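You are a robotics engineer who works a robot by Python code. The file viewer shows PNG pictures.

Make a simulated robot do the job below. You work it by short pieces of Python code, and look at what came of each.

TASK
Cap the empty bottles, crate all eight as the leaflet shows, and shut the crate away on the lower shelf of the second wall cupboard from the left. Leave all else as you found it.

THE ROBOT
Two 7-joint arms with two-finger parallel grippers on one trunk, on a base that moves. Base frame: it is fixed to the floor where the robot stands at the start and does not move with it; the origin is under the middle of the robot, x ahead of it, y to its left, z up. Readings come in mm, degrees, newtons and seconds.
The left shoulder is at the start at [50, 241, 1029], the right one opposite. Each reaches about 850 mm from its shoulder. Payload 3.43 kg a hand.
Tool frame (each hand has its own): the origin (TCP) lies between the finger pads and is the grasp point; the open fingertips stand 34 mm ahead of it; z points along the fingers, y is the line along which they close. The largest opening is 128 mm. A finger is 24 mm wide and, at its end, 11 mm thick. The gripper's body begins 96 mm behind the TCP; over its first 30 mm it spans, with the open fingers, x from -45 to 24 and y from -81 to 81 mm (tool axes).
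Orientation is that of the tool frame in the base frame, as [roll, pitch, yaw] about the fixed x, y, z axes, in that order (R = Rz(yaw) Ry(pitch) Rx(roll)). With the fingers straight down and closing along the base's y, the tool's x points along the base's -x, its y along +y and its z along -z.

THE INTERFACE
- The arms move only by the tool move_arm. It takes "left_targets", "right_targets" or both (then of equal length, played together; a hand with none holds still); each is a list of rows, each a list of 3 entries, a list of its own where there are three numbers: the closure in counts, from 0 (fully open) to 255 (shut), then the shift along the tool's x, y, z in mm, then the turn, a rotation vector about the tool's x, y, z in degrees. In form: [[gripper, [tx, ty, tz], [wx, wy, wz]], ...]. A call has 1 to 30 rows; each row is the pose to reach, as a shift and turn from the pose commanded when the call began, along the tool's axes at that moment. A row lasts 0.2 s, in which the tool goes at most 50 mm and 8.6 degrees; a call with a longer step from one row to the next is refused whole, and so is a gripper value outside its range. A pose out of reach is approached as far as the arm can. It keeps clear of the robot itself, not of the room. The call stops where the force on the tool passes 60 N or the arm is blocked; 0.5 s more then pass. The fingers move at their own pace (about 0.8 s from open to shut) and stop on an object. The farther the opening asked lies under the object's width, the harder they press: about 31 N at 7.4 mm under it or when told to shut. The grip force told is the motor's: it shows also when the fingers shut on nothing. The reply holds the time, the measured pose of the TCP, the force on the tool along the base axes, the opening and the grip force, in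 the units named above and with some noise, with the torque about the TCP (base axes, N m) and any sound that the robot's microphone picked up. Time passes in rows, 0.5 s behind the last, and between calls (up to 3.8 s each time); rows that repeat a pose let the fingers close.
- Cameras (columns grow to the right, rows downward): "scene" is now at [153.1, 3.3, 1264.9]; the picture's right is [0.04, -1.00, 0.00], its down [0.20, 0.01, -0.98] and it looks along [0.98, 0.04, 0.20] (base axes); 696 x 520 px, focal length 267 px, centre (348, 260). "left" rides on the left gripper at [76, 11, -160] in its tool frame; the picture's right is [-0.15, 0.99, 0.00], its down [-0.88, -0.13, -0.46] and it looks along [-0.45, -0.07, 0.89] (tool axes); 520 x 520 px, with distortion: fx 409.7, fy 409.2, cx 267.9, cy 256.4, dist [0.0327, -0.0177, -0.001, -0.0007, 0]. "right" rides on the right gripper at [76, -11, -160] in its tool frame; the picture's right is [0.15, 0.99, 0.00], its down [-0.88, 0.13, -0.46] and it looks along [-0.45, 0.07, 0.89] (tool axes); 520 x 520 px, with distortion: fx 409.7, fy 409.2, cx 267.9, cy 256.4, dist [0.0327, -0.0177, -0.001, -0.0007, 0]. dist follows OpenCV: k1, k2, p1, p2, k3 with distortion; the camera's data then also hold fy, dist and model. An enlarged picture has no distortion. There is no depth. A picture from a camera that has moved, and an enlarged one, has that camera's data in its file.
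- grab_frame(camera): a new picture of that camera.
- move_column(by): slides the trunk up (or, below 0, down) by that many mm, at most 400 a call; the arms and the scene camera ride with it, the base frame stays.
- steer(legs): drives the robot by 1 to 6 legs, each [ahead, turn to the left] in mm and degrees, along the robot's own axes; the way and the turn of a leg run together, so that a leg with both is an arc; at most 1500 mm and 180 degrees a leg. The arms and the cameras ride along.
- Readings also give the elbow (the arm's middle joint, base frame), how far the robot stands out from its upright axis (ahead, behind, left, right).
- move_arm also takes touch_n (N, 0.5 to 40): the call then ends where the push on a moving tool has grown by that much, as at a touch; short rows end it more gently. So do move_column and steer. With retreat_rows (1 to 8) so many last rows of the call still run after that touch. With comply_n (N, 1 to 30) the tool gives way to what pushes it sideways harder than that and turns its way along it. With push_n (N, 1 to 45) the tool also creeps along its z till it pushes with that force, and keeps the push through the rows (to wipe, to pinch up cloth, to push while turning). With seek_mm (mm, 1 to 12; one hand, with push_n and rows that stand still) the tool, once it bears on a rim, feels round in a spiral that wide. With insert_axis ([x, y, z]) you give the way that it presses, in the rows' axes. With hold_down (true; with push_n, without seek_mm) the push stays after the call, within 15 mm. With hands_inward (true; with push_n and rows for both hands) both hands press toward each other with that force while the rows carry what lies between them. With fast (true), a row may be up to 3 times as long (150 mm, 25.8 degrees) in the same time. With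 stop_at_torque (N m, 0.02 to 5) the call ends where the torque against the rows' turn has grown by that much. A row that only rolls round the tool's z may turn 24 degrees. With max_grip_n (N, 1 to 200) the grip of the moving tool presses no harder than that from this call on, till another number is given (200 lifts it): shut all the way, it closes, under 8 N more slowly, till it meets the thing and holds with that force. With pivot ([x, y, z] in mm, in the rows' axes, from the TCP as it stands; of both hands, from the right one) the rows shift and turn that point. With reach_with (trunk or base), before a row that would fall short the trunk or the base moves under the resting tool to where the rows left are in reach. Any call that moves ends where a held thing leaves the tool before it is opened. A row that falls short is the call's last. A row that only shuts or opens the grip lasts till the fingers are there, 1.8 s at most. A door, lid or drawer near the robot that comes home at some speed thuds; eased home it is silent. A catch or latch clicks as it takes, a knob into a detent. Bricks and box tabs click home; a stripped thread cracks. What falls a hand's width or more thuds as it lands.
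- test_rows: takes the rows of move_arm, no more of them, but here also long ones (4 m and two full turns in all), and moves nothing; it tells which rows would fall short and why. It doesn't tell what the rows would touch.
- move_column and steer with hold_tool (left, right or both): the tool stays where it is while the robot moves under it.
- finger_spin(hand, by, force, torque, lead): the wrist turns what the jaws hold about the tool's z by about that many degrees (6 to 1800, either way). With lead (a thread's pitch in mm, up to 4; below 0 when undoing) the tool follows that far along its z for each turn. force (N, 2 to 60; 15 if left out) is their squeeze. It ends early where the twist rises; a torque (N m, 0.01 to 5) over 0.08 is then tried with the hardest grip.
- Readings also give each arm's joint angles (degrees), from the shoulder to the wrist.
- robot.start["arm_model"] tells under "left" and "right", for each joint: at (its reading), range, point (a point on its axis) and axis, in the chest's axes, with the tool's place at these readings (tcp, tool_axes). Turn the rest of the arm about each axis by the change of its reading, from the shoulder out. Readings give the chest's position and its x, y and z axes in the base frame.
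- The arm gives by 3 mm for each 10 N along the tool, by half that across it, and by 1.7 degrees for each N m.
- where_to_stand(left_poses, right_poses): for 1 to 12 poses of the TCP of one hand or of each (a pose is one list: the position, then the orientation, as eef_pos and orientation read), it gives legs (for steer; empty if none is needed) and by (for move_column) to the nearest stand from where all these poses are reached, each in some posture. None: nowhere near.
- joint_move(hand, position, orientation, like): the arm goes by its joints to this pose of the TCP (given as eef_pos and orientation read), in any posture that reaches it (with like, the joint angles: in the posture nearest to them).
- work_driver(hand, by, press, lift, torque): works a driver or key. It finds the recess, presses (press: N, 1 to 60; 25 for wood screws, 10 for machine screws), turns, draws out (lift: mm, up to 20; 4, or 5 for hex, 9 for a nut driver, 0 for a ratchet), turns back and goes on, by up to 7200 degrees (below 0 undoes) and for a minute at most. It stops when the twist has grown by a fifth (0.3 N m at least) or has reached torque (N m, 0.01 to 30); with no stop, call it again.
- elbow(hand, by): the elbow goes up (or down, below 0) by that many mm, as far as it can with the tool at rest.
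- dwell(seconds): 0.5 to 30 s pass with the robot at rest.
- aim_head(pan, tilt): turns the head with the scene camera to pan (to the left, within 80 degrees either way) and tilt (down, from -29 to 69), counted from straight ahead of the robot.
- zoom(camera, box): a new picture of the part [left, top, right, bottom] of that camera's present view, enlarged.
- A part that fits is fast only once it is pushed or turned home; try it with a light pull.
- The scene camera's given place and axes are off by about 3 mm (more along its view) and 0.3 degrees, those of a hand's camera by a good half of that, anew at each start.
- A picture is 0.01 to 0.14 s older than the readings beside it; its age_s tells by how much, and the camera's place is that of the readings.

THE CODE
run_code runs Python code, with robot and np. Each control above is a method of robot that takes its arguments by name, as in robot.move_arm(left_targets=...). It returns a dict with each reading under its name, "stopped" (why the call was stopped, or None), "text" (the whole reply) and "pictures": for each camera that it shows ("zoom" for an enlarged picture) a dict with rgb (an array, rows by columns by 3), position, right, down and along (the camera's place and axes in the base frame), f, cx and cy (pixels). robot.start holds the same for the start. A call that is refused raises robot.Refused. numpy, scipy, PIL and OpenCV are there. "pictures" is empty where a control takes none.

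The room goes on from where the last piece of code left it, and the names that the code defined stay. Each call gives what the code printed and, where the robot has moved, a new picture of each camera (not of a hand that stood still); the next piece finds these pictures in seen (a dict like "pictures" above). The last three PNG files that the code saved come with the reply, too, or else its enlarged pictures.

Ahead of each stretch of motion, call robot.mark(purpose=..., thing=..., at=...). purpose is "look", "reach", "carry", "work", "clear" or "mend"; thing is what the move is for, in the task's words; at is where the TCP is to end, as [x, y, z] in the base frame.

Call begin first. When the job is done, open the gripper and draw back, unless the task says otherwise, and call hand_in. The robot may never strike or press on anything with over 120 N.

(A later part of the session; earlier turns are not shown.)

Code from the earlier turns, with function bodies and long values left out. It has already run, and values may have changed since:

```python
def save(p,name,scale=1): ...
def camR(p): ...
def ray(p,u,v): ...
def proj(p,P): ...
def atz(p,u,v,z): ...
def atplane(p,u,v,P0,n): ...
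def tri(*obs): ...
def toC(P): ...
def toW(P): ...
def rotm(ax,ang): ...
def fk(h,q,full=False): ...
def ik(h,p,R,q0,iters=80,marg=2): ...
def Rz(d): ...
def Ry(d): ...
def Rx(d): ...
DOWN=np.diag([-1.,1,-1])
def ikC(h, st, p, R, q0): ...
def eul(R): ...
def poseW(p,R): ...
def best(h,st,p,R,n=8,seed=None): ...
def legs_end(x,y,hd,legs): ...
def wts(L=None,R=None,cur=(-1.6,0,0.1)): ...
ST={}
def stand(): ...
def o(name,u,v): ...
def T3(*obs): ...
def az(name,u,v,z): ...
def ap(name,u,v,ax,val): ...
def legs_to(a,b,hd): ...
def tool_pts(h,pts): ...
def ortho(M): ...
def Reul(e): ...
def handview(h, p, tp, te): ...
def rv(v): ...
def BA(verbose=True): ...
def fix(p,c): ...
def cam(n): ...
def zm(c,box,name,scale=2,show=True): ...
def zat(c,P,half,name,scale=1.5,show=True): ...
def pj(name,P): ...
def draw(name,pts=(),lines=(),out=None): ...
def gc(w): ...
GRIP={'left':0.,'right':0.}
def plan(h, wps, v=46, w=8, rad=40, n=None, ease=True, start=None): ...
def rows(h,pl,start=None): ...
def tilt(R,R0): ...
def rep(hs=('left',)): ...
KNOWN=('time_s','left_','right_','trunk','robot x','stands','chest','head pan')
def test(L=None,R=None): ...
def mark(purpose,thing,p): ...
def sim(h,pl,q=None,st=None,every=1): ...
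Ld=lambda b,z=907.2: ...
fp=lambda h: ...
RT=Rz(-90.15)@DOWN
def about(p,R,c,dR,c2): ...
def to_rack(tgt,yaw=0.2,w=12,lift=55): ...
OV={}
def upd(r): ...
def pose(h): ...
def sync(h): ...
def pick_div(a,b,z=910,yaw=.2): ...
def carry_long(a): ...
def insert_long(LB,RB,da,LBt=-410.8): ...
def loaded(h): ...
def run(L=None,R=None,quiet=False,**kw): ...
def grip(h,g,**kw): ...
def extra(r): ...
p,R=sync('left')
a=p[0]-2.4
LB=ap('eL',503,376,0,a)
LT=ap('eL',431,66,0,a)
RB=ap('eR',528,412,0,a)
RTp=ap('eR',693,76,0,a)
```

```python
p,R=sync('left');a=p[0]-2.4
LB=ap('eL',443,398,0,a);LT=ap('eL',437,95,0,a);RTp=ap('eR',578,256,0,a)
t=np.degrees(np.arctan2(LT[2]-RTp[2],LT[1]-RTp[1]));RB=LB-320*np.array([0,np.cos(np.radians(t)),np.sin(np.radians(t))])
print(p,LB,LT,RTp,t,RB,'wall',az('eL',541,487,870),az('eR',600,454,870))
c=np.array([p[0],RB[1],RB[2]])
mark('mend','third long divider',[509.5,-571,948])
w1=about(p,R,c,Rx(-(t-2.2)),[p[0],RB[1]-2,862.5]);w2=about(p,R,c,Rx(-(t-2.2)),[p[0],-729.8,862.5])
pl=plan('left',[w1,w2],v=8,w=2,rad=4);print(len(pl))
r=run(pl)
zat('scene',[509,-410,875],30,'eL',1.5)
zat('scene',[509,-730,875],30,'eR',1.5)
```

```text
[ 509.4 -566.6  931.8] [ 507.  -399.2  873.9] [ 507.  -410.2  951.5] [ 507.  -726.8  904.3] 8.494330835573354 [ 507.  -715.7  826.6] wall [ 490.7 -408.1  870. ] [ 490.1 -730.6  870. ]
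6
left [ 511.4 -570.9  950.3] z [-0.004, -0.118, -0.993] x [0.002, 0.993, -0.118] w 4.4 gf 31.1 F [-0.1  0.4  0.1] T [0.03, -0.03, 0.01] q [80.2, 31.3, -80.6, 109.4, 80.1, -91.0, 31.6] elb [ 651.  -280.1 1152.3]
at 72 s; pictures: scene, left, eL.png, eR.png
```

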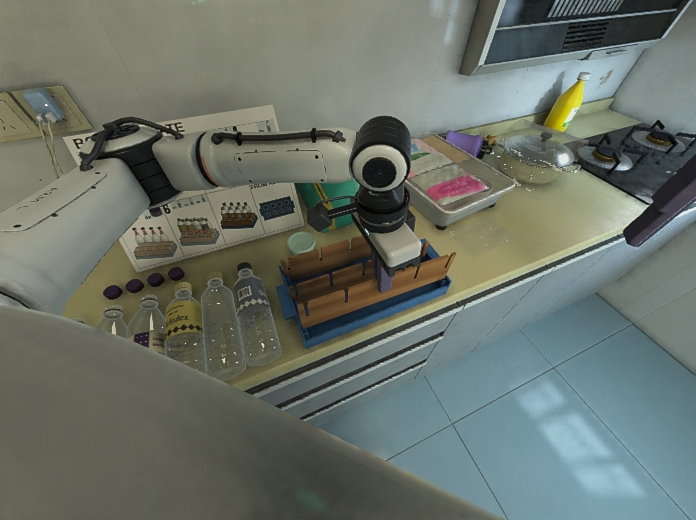

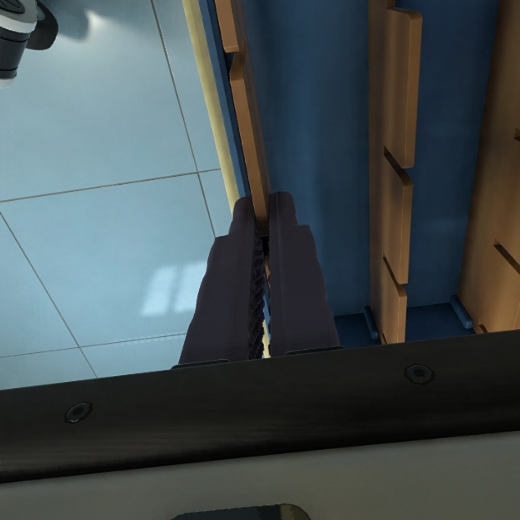

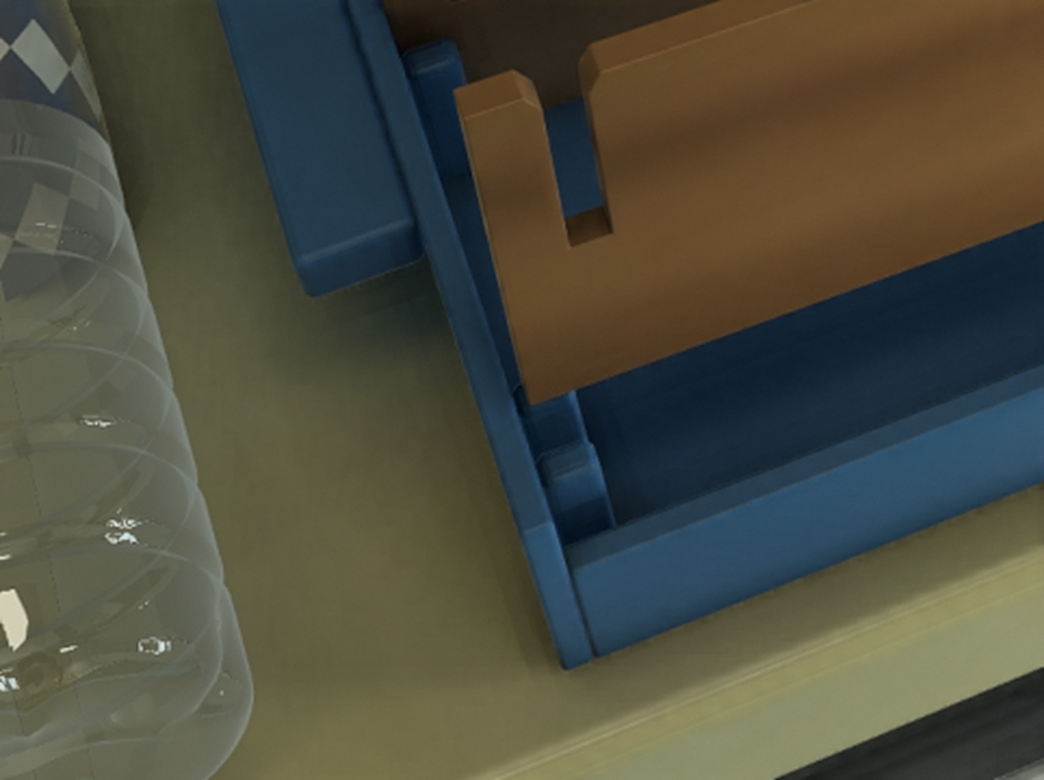

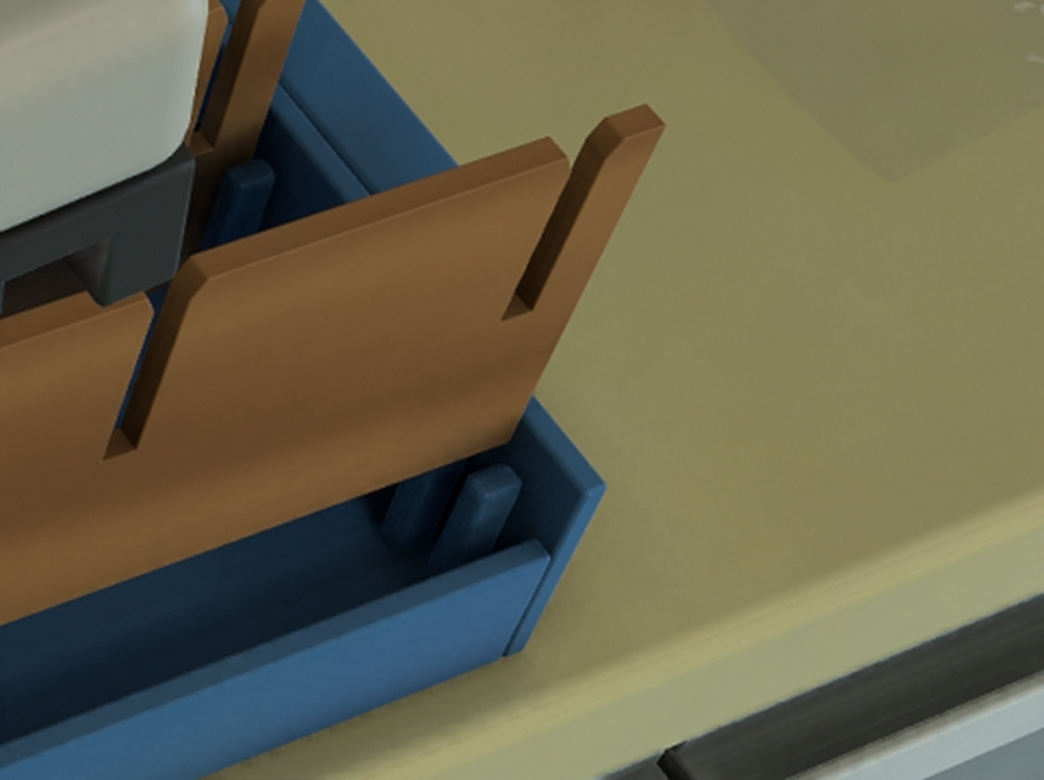

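```python
p,R=sync('left');a=p[0]-2.4
LB=ap('eL',531,406,0,a);RB=ap('eR',510,441,0,a);t0=np.degrees(np.arctan2(LB[2]-RB[2],LB[1]-RB[1]))
print(p,np.round(R,3).tolist(),LB,RB,t0,'wall',az('eL',551,523,870),'posts',az('eL',568,455,860.3),az('eR',493,478,860.3))
zm('left',[60,0,460,400],'h2',2)
```

```text
[ 511.3 -570.7  950.3] [[0.002, 1.0, -0.004], [0.993, -0.002, -0.118], [-0.118, -0.003, -0.993]] [ 508.9 -410.5  869.5] [ 508.9 -732.8  859.1] 1.8593245249881187 wall [ 490.7 -408.   870. ] posts [ 504.2 -413.4  860.3] [ 503.1 -724.7  860.3]
at 72 s; pictures: h2.png
```

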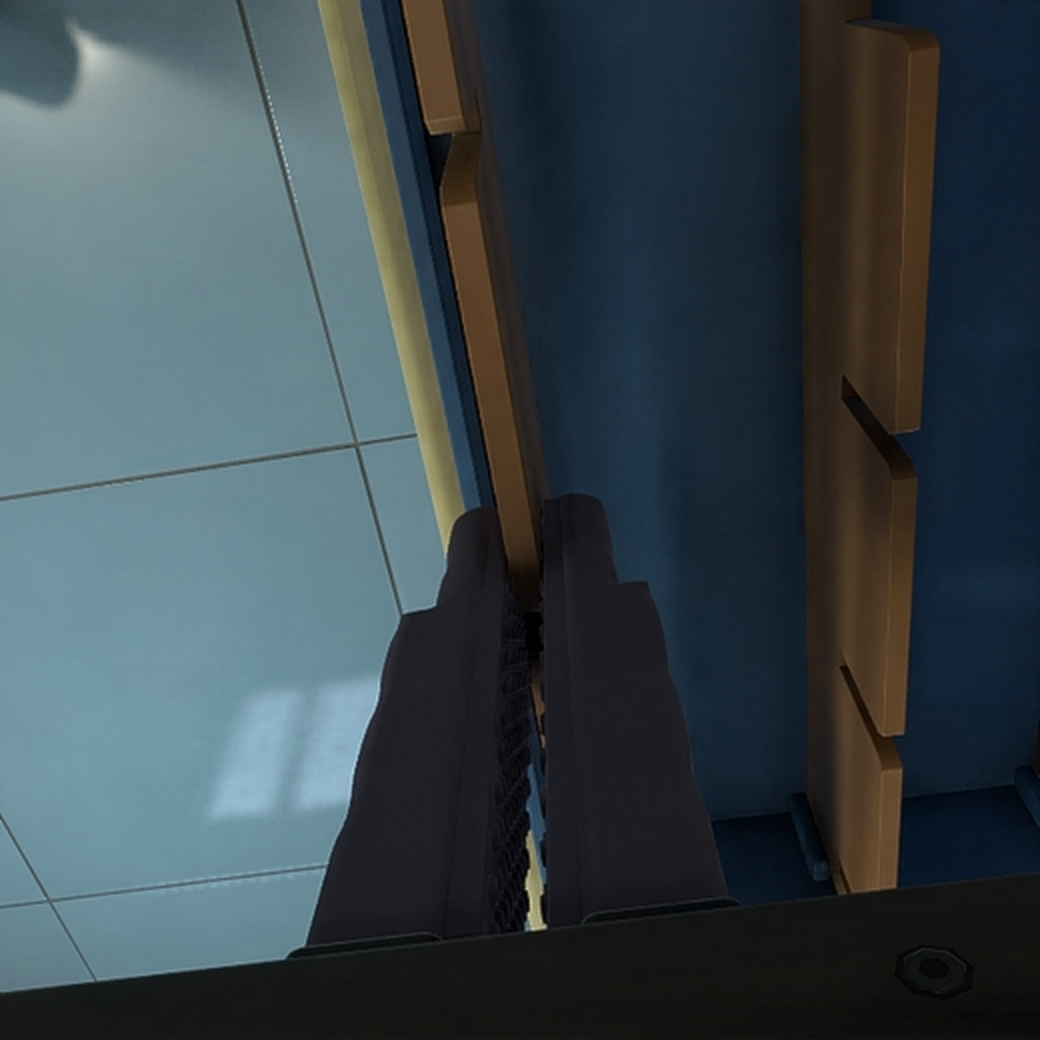

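```python
e=[az('h2',939,50,906),az('h2',905,725,906),az('h2',909,50,906),az('h2',885,725,906)];print(e)
mid=np.mean([x[0] for x in e]);da=mid-73.1-p[0];print('da',da);da=float(np.clip(da,-1,1))
mark('carry','third long divider',[509.5,-567,908])
c=np.array([p[0],-730,863.])
pl=[(*about(p,R,c,Rx(-t),c+[da,db,-dz]),255) for t,db,dz in [(.7,0,0),(1.4,0,0),(2,0,1),(2,0,5),(2,0,10),(2,0,15),(2,0,20),(2,0,25),(2,0,30),(2,0,34),(2,0,37),(2,0,40),(2,0,43),(2,0,45)]]
r=run(pl,touch_n=6)
zat('scene',[509,-410,865],30,'eL',1.5)
zat('scene',[509,-730,865],30,'eR',1.5)
```

```text
[array([ 585.9, -501.6,  906. ]), array([ 585.8, -634.7,  906. ]), array([ 581.3, -500.9,  906. ]), array([ 581.4, -634. ,  906. ])]
da -0.8635252025811724
  >> stopped in row 13 (left hand): the force on the tool changed by as much as was asked; the commanded pose now lies on the row's line, as far along as the tool got
left [ 510.  -567.9  909.1] z [0.001, -0.144, -0.99] x [0.002, 0.99, -0.144] w 4.4 gf 30.7 F [0.5 0.8 0.1] T [-0.03, -0.0, 0.02] q [75.5, 32.6, -83.1, 110.5, 73.8, -86.3, 31.8] elb [ 648.7 -267.8 1129. ]
at 75 s; pictures: scene, left, eL.png, eR.png
```

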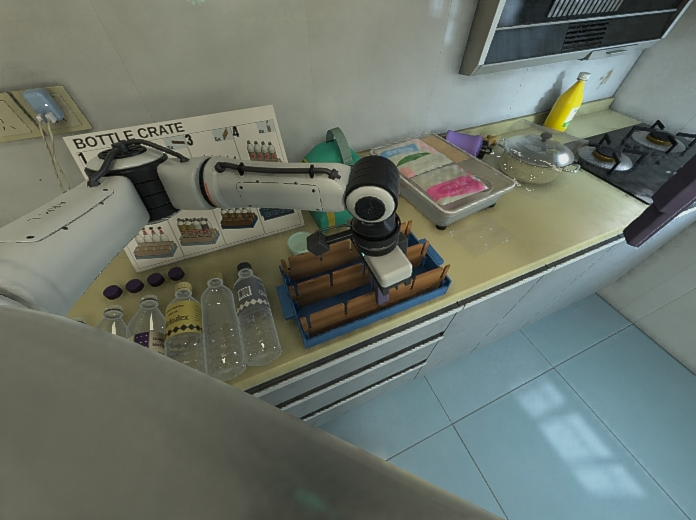

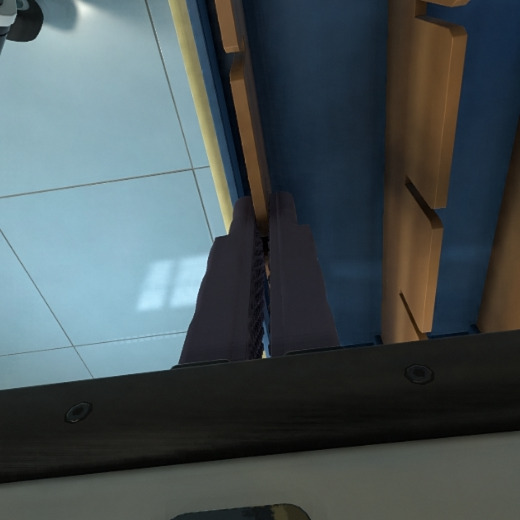

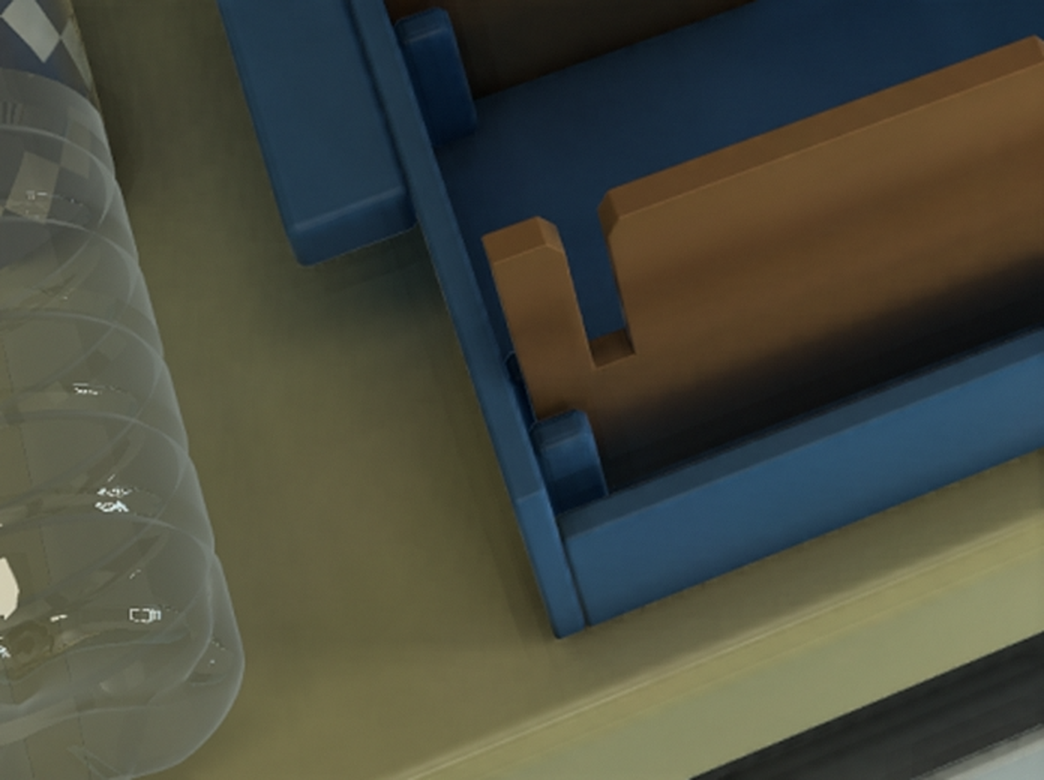

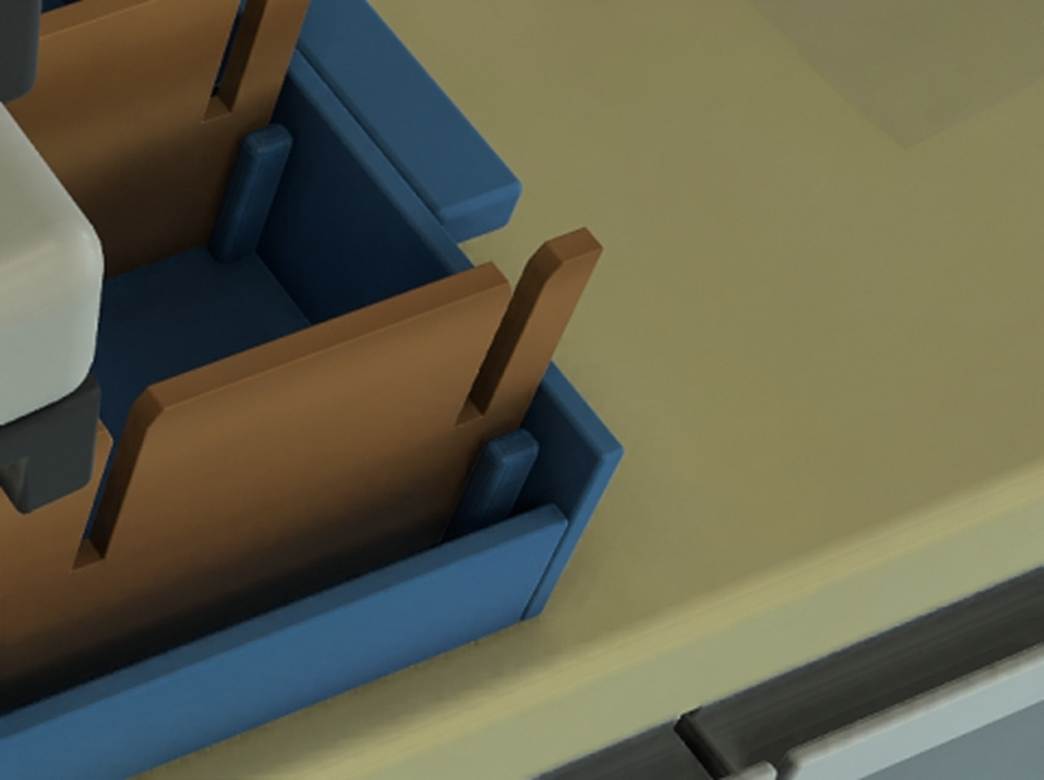

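```python
print(ap('eL',492,266,0,507.5),ap('eR',603,249,0,507.2))
mark('reach','first short divider',[617,260,913])
pl=to_rack([617,259.5,958],lift=60);print(len(pl));test(pl)
run(pl)
zm('left',[130,0,420,390],'h1',2)
Sd=lambda b,z=906.3:[[[550.2,b-2.4,z],[724.5,b-2.4+.6,z]],[[550.2,b+2.4,z],[724.5,b+2.4+.6,z]]]
draw('h1',fp('left'),Sd(259.7)+Sd(283.7)+Sd(307.7))
print(sync('left')[0])
zm('scene',[265,205,465,350],'cr',2)
```

```text
[ 507.5 -410.7  905.4] [ 507.2 -731.1  904.4]
24
every row is in reach
left [619.4 261.7 955.7] z [-0.003, -0.009, -1.0] x [-1.0, -0.002, 0.003] w 12.4 gf 0.0 F [0.1 1.3 1. ] T [-0.0, -0.01, 0.0] q [82.8, 138.9, -94.1, 69.8, 98.6, -84.0, -24.7] elb [ 358.6  121.  1224. ]
[619.7 261.2 955.3]
at 81 s; pictures: scene, left, h1.png, cr.png
```

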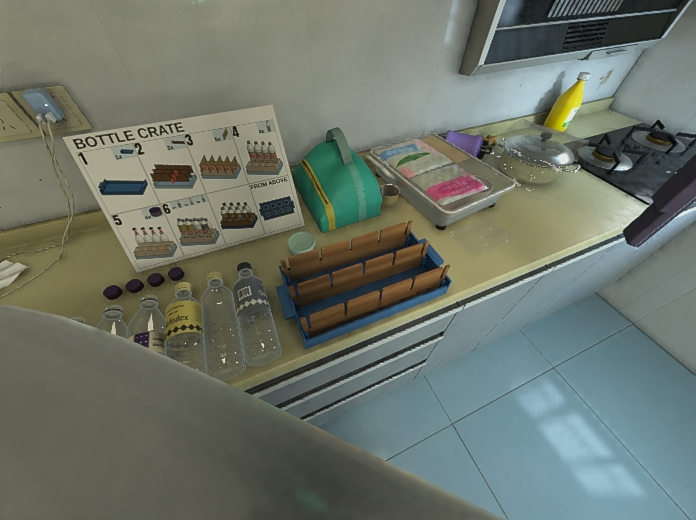

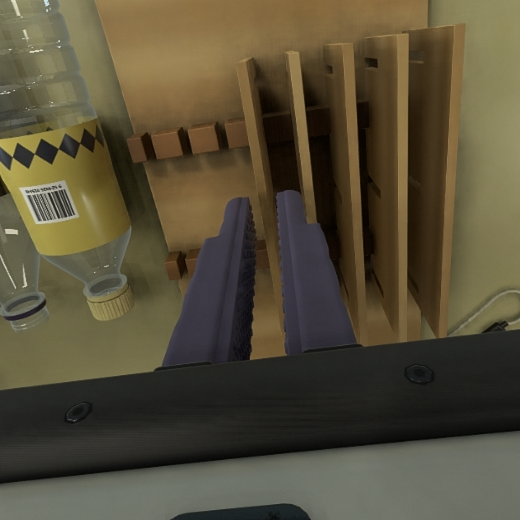

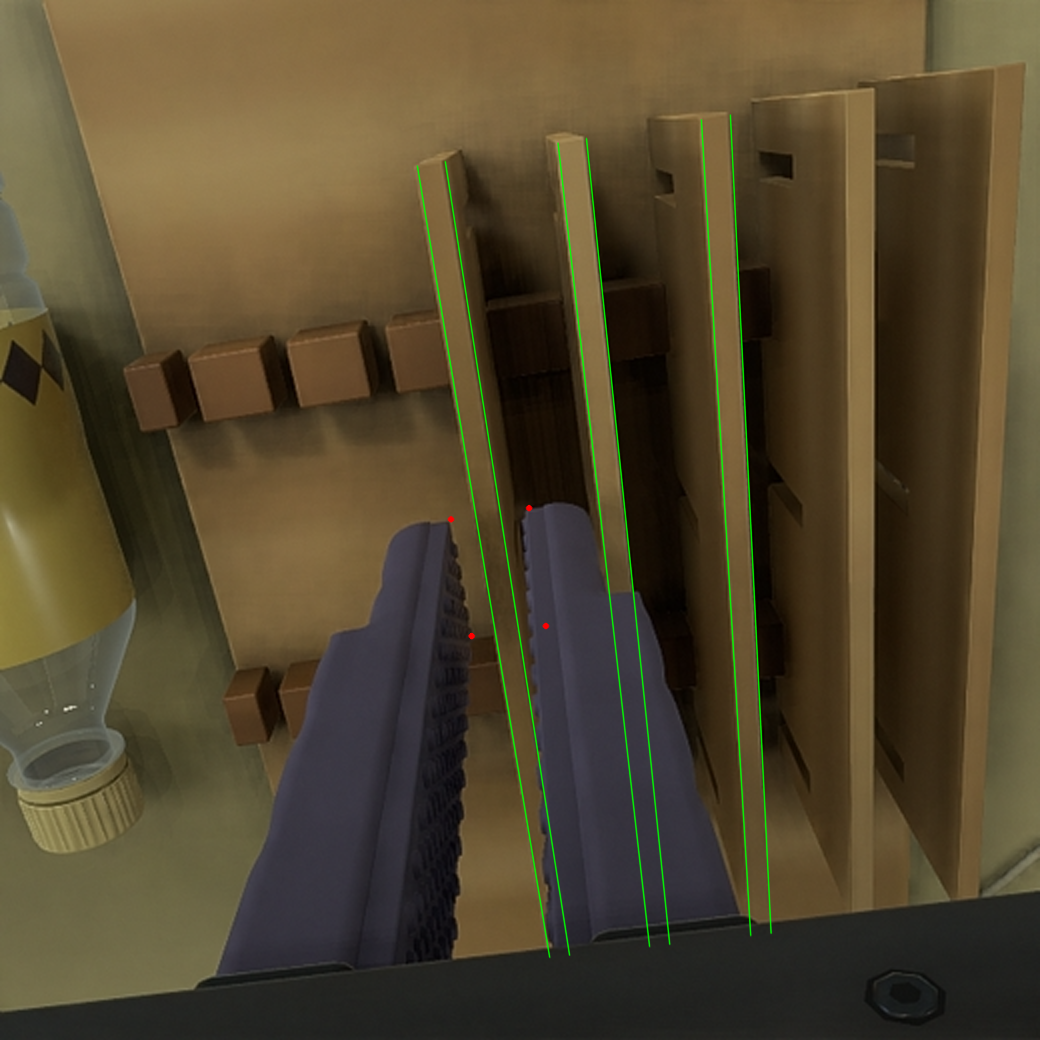

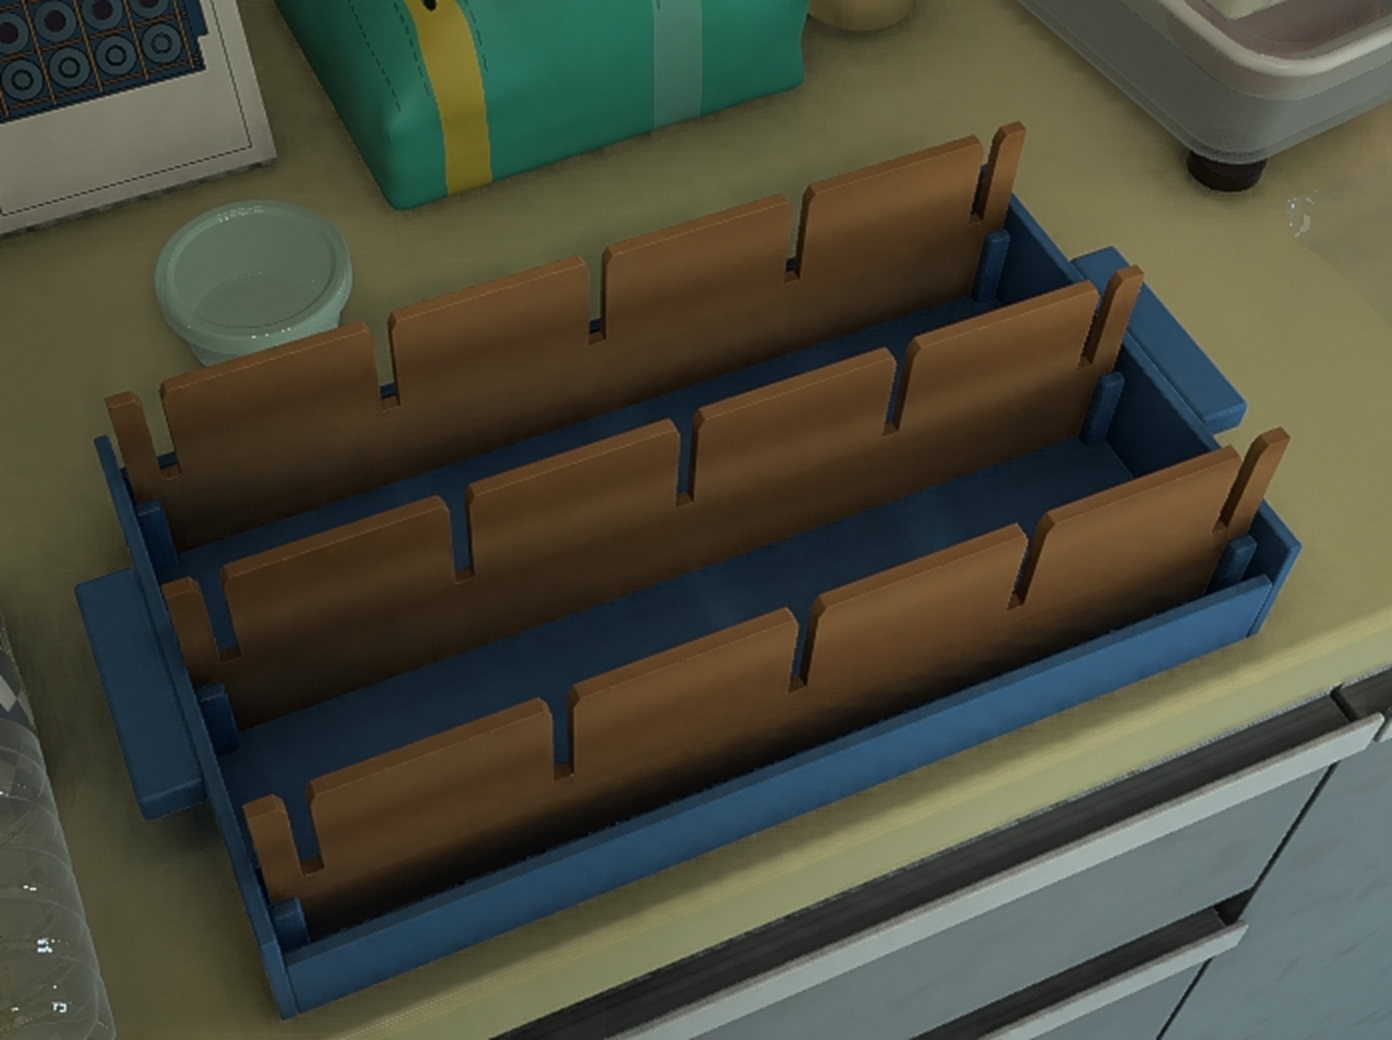

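```python
RS=Rz(-.07)@DOWN
def carry_short(b):
    p,R=pose('left')
    wps=[(p+[0,0,100],R),([690,20,1010],RS),([690,-290,1015],RS)]
    if b<-480: wps+=[([580,b+30,1018],RS),([562.5,b,1003],RS)];rad=[25,120,120,25]
    else: wps=wps[:2]+[([680,-250,1015],RS),([570,b+10,1015],RS),([562.5,b,1003],RS)];rad=[25,120,100,25]
    pl=plan('left',wps,rad=rad);t=robot.test_rows(left_targets=rows('left',pl[:30]))['text'];print(len(pl),t)
    if 'every row' not in t: return
    run(pl)
    zm('left',[100,0,440,400],'h2',2);zat('scene',[583,b,930],55,'sS',2)
if pick_div(617.3,259.9,913):
    mark('carry','first short divider',[562.5,-716.5,912]);carry_short(-716.5)
```

```text
left [617.1 259.8 913.4] z [-0.002, 0.002, -1.0] x [-1.0, -0.002, 0.002] w 3.8 gf 30.4 F [0.2 0.  0.2] T [-0.03, 0.01, 0.03] q [87.0, 139.0, -100.6, 71.0, 96.1, -78.9, -23.7] elb [ 355.9  121.8 1204.2]
25 every row is in reach
left [ 560.6 -716.9  999. ] z [0.005, 0.002, -1.0] x [-1.0, -0.002, -0.005] w 3.8 gf 31.0 F [-0.2  0.8 -0.8] T [-0.02, -0.03, 0.02] q [87.9, 0.6, -77.0, 51.7, 80.0, -98.9, 95.1] elb [ 565.7 -416.7 1192.7]
at 89 s; pictures: scene, left, h2.png, sS.png
```

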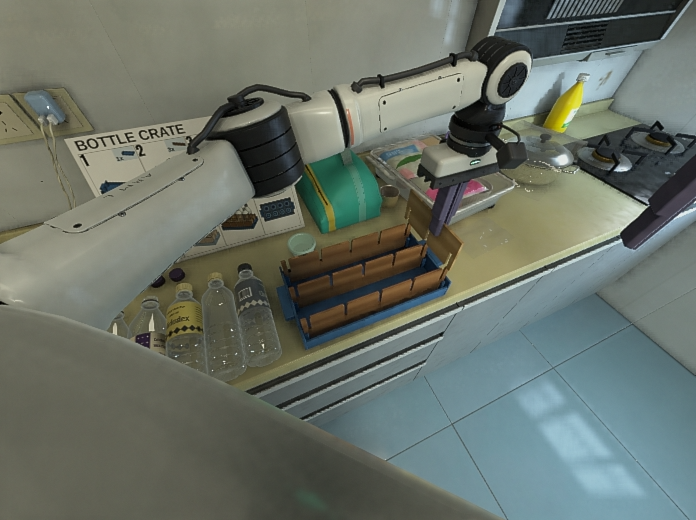

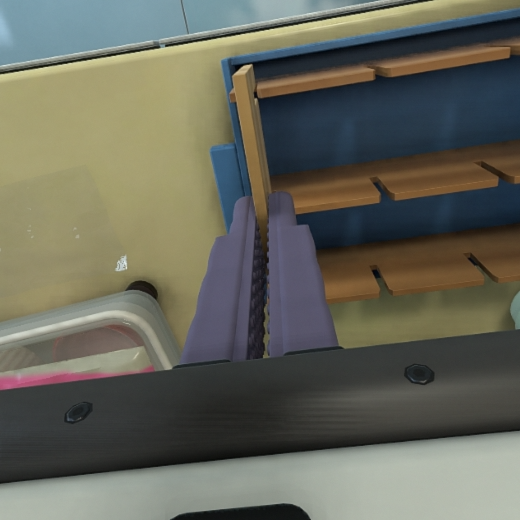

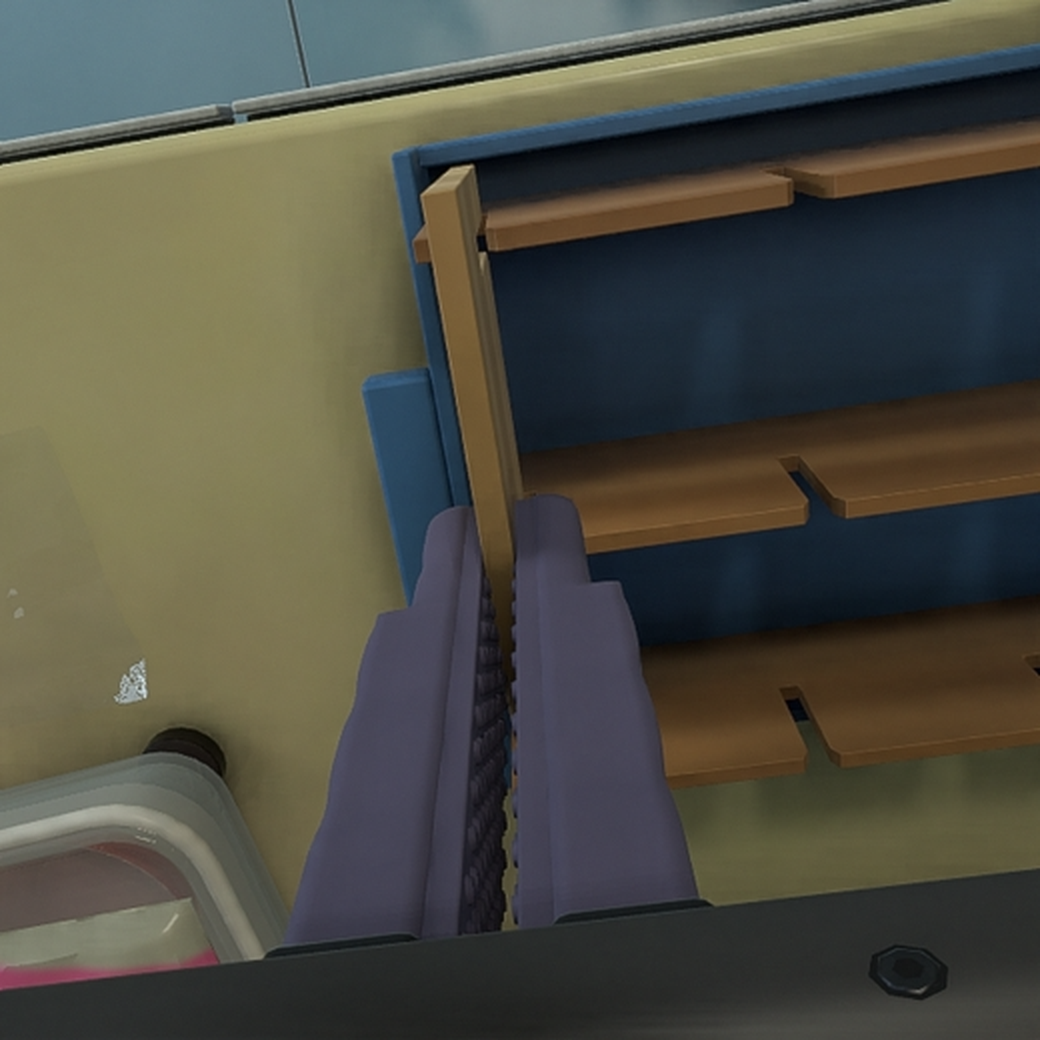

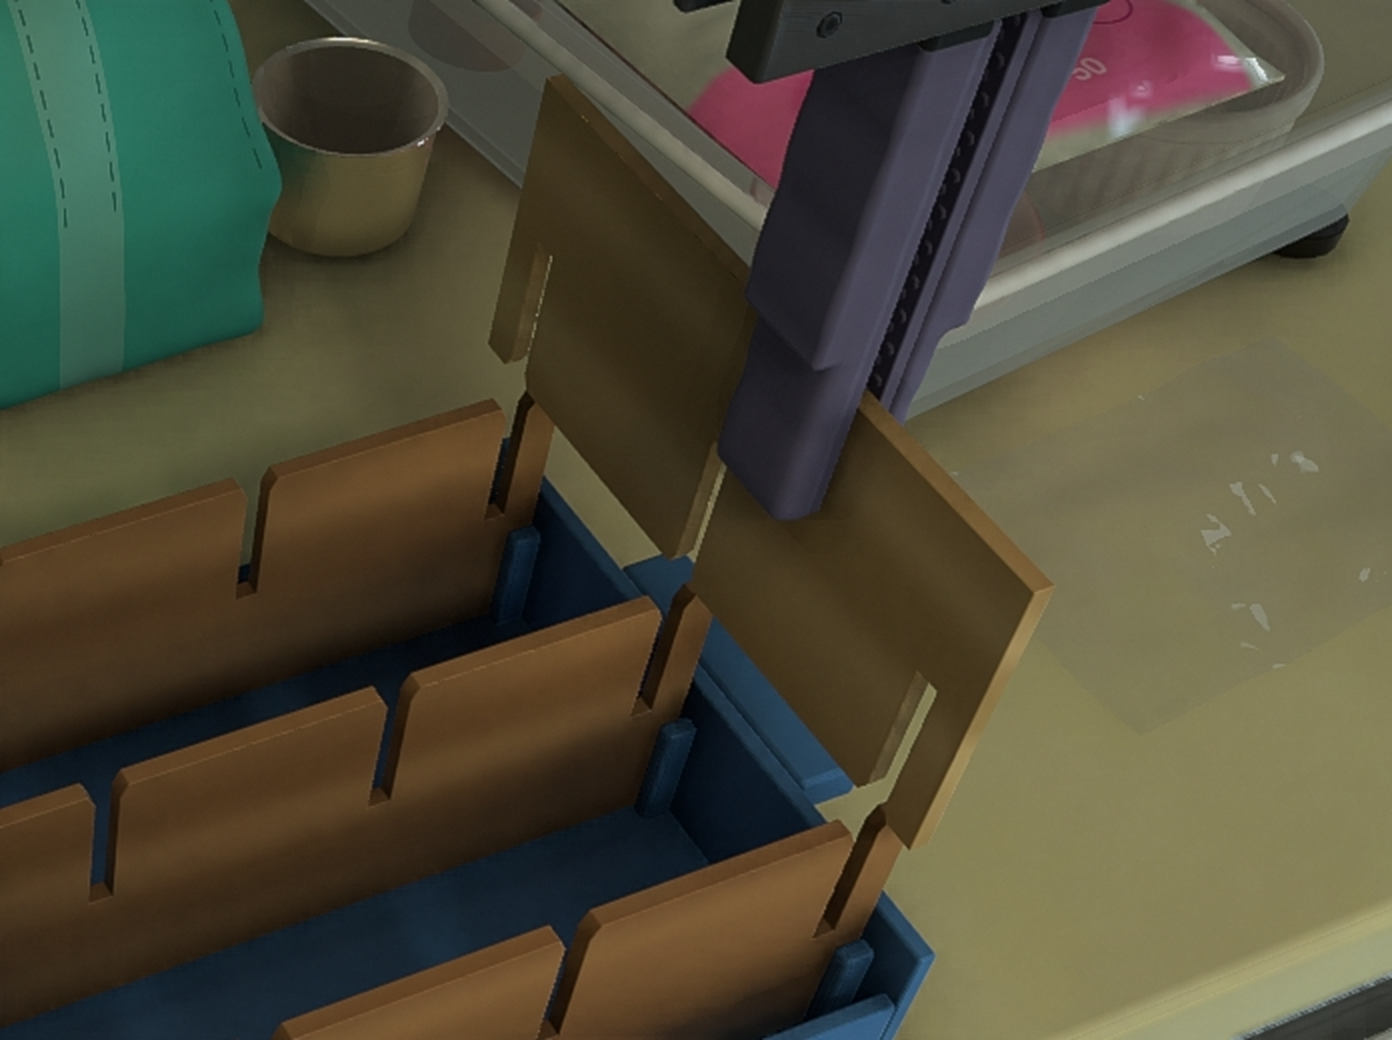

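```python
p,R=sync('left');print(p,np.round(R,3).tolist())
for n,qs in dict(front=[(785,186),(833,177),(785,206),(833,197)],mid=[(801,504),(847,499),(801,523),(847,517)],back=[(800,758),(843,752),(800,772),(843,767)]).items():
    q=np.array([az('h2',*x,905.7) for x in qs]);print(n,q.mean(0),q[:,1])
print('own',az('h2',423,194,p[2]-7),az('h2',457,190,p[2]-7),az('h2',495,230,905.7),az('h2',415,262,905.7))
b=p[1]+2.2
print('scene',[ap('sS',*q,1,b) for q in[(1034,593),(908,849),(489,343),(546,82),(917,672),(936,687)]])
```

```text
[ 560.5 -716.8  999.2] [[-1.0, -0.002, 0.005], [-0.002, 1.0, 0.001], [-0.005, 0.001, -1.0]]
front [ 510.3 -644.8  905.7] [-649.9 -639.7 -650.  -639.7]
mid [ 582.8 -642.7  905.7] [-648.2 -637.1 -648.3 -637.1]
back [ 656.  -644.4  905.7] [-650.2 -638.5 -650.3 -638.5]
own [ 494.1 -719.2  992.2] [ 494.3 -714.5  992.2] [ 508.  -712.3  905.7] [ 511.9 -730.7  905.7]
scene [array([ 493.2, -714.6,  994.1]), array([ 494.2, -714.6,  914.3]), array([ 667.2, -714.6,  916.1]), array([ 666.6, -714.6,  994.5]), array([ 510. , -714.6,  954.4]), array([ 504.4, -714.6,  955.6])]
at 89 s; pictures: none, as the robot has not moved
```

```python
def insert_short(a,b,yaw=-.07):
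    p,R=sync('left');Rg=Rz(yaw)@DOWN
    pl=plan('left',[([a,b,p[2]-5],Rg),([a,b,909],Rg)],v=6,rad=1,ease=False)
    r=run(pl,touch_n=8)
    zat('scene',[583,b,890],50,'sS',1.5)
insert_short(562.6,-717.0)
```

```text
left [ 563.4 -717.2  911.4] z [0.002, 0.002, -1.0] x [-1.0, 0.005, -0.002] w 3.8 gf 31.2 F [0.2 0.3 1.3] T [0.03, 0.04, 0.02] q [81.2, 0.8, -82.1, 50.3, 78.2, -90.3, 93.6] elb [ 560.6 -417.3 1150.1]
at 93 s; pictures: scene, left, sS.png
```

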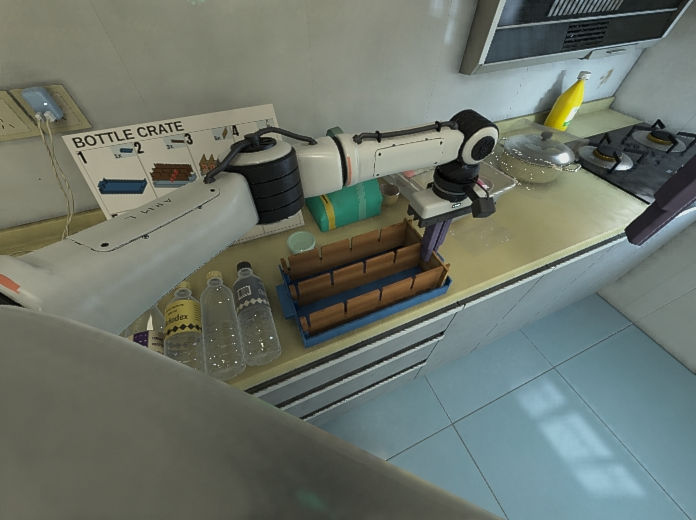

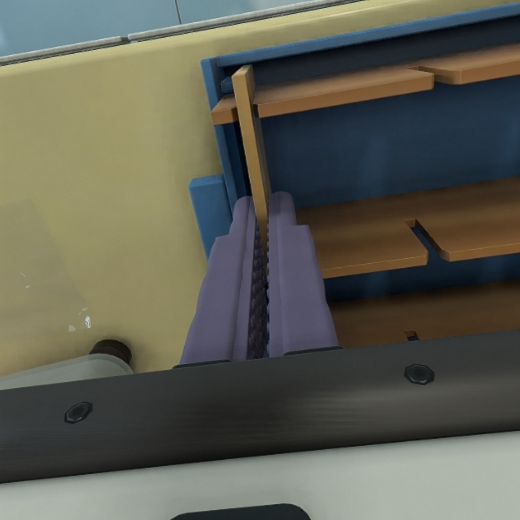

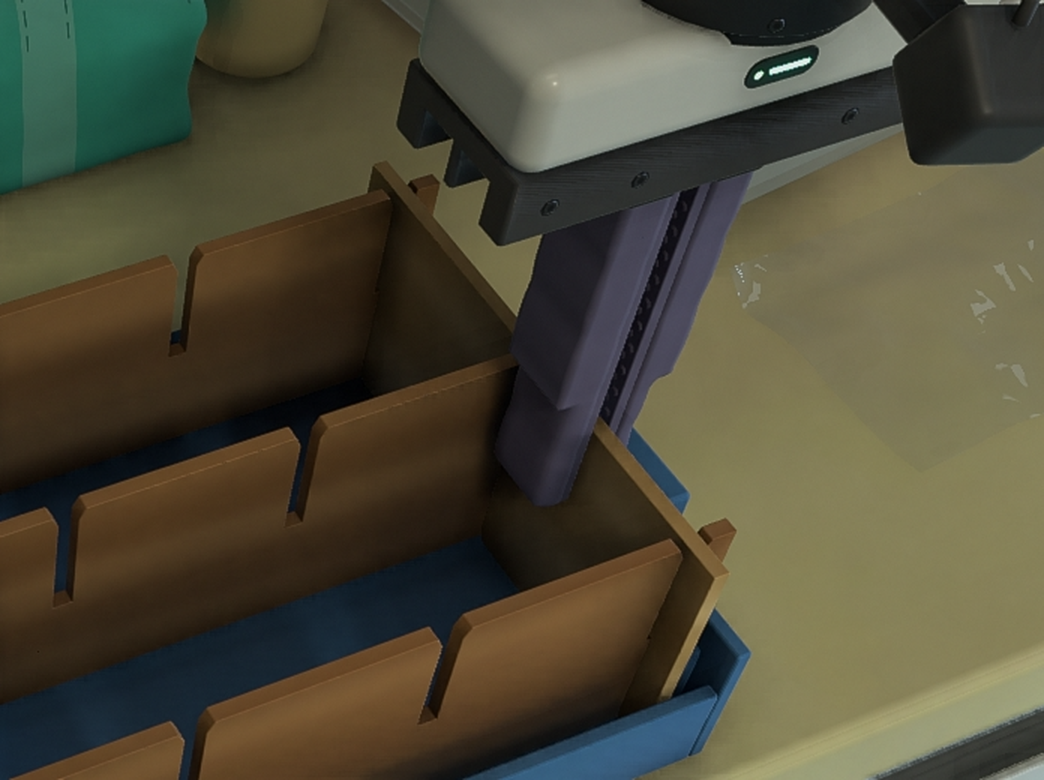

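```python
print(ap('sS',719,579,1,-715),ap('sS',372,166,1,-715))
def next_short(b):
    mark('reach','next short divider',[617,b,913])
    p,R=pose('left')
    pl=[(p,R,gc(14))]*2+plan('left',[(p+[0,0,55],R,gc(14)),([700,max(-290,p[1]+130),985],DOWN),([700,30,980],DOWN),([617,b,960],Rz(.2)@DOWN)],rad=[20,120,120])
    pl=[(x,y,gc(14) if i<5 else gc(12)) for i,(x,y,c) in enumerate(pl)]
    t=robot.test_rows(left_targets=rows('left',pl[:30]+plan('left',[([617,b,913],)],start=pl[-1][:2],n=1)))['text'];print(len(pl),t)
    if 'every row' not in t: return
    run(pl)
    zm('left',[130,0,420,390],'h1',1.5);draw('h1',fp('left'),Sd(b)+Sd(b+24));print(sync('left')[0])
next_short(283.7)
```

```text
[ 495.2 -715.   906.7] [ 669.2 -715.   906.4]
27 every row is in reach
left [615.9 283.3 956.8] z [-0.002, -0.007, -1.0] x [-1.0, -0.002, 0.002] w 12.2 gf 0.0 F [0.  0.1 0. ] T [-0.03, 0.01, -0.04] q [84.0, 137.3, -94.1, 63.2, 98.0, -85.0, -29.5] elb [ 366.2  119.7 1217.5]
[615.9 283.8 956.5]
at 99 s; pictures: scene, left, h1.png
```

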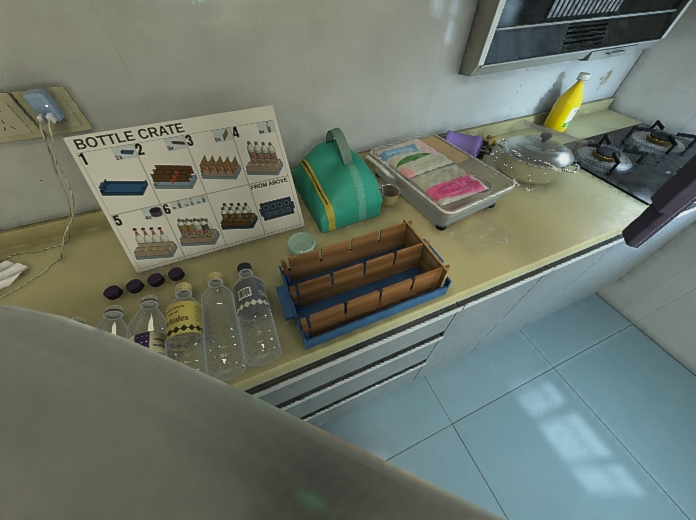

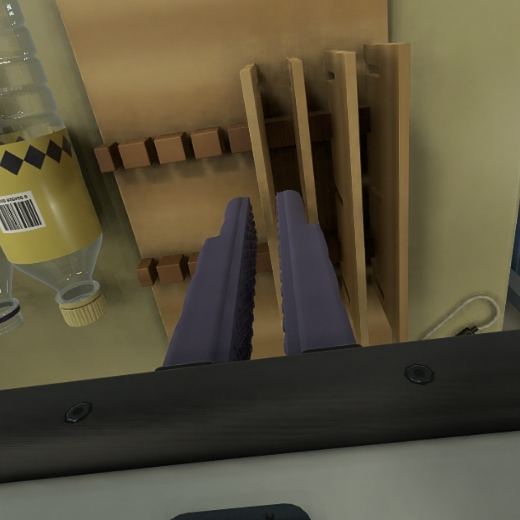

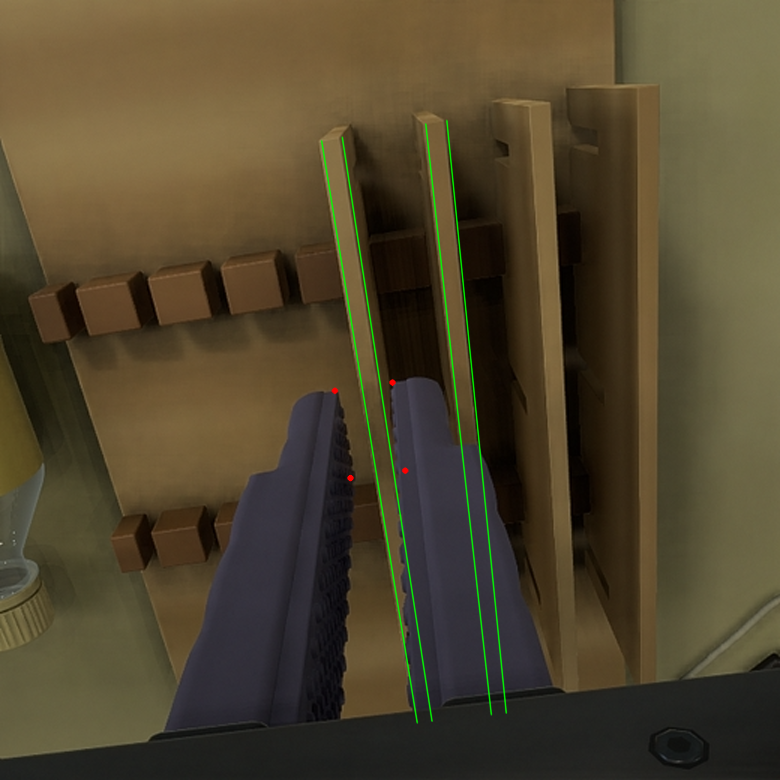

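```python
def carry_short(b):
    p,R=pose('left')
    wps=[(p+[0,0,100],R),([690,40,1010],RS),([690,-290,1015],RS)]
    if b<-520: wps+=[([580,b+30,1018],RS),([563,b,1003],RS)];rad=[25,120,120,25]
    else: wps=wps[:2]+[([690,-240,1010],RS),([585,b+5,1012],RS),([563,b,1003],RS)];rad=[25,120,100,25]
    pl=plan('left',wps,rad=rad);t=robot.test_rows(left_targets=rows('left',pl[:30]))['text'];print(len(pl),t)
    if 'every row' not in t: return
    run(pl)
    zm('left',[100,0,440,400],'h2',2);p,R=sync('left');print(p,np.round(R,3).tolist())
    ls=[[[a,b+k*73.3-5.2,905.7],[a,b+k*73.3+5.2,905.7]] for a in(507.6,512.4,580.5,585.3,653.6,658.4) for k in(-1,0,1)]
    draw('h2',[p+R@[67.1,y,7] for y in(-2.3,2.3)],ls)
if pick_div(617.3,283.5,913):
    mark('carry','second short divider',[562.5,-643.7,912]);carry_short(-643.7)
```

```text
left [617.9 281.5 914. ] z [-0.004, 0.003, -1.0] x [-1.0, -0.003, 0.003] w 4.0 gf 31.4 F [ 0.8 -0.5  0.2] T [-0.01, -0.02, 0.0] q [88.7, 136.4, -100.6, 62.9, 95.9, -80.3, -28.8] elb [ 369.6  121.7 1196.8]
24 every row is in reach
left [ 564.5 -641.9 1001.2] z [-0.002, 0.003, -1.0] x [-1.0, -0.003, 0.002] w 4.0 gf 31.2 F [ 0.3 -0.2 -0.5] T [-0.03, -0.0, -0.01] q [87.6, 17.0, -78.5, 77.7, 85.6, -100.2, 105.3] elb [ 620.6 -349.1 1189. ]
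[ 564.3 -641.7 1000.7] [[-1.0, -0.005, -0.002], [-0.005, 1.0, 0.003], [0.002, 0.003, -1.0]]
at 108 s; pictures: scene, left, h2.png
```

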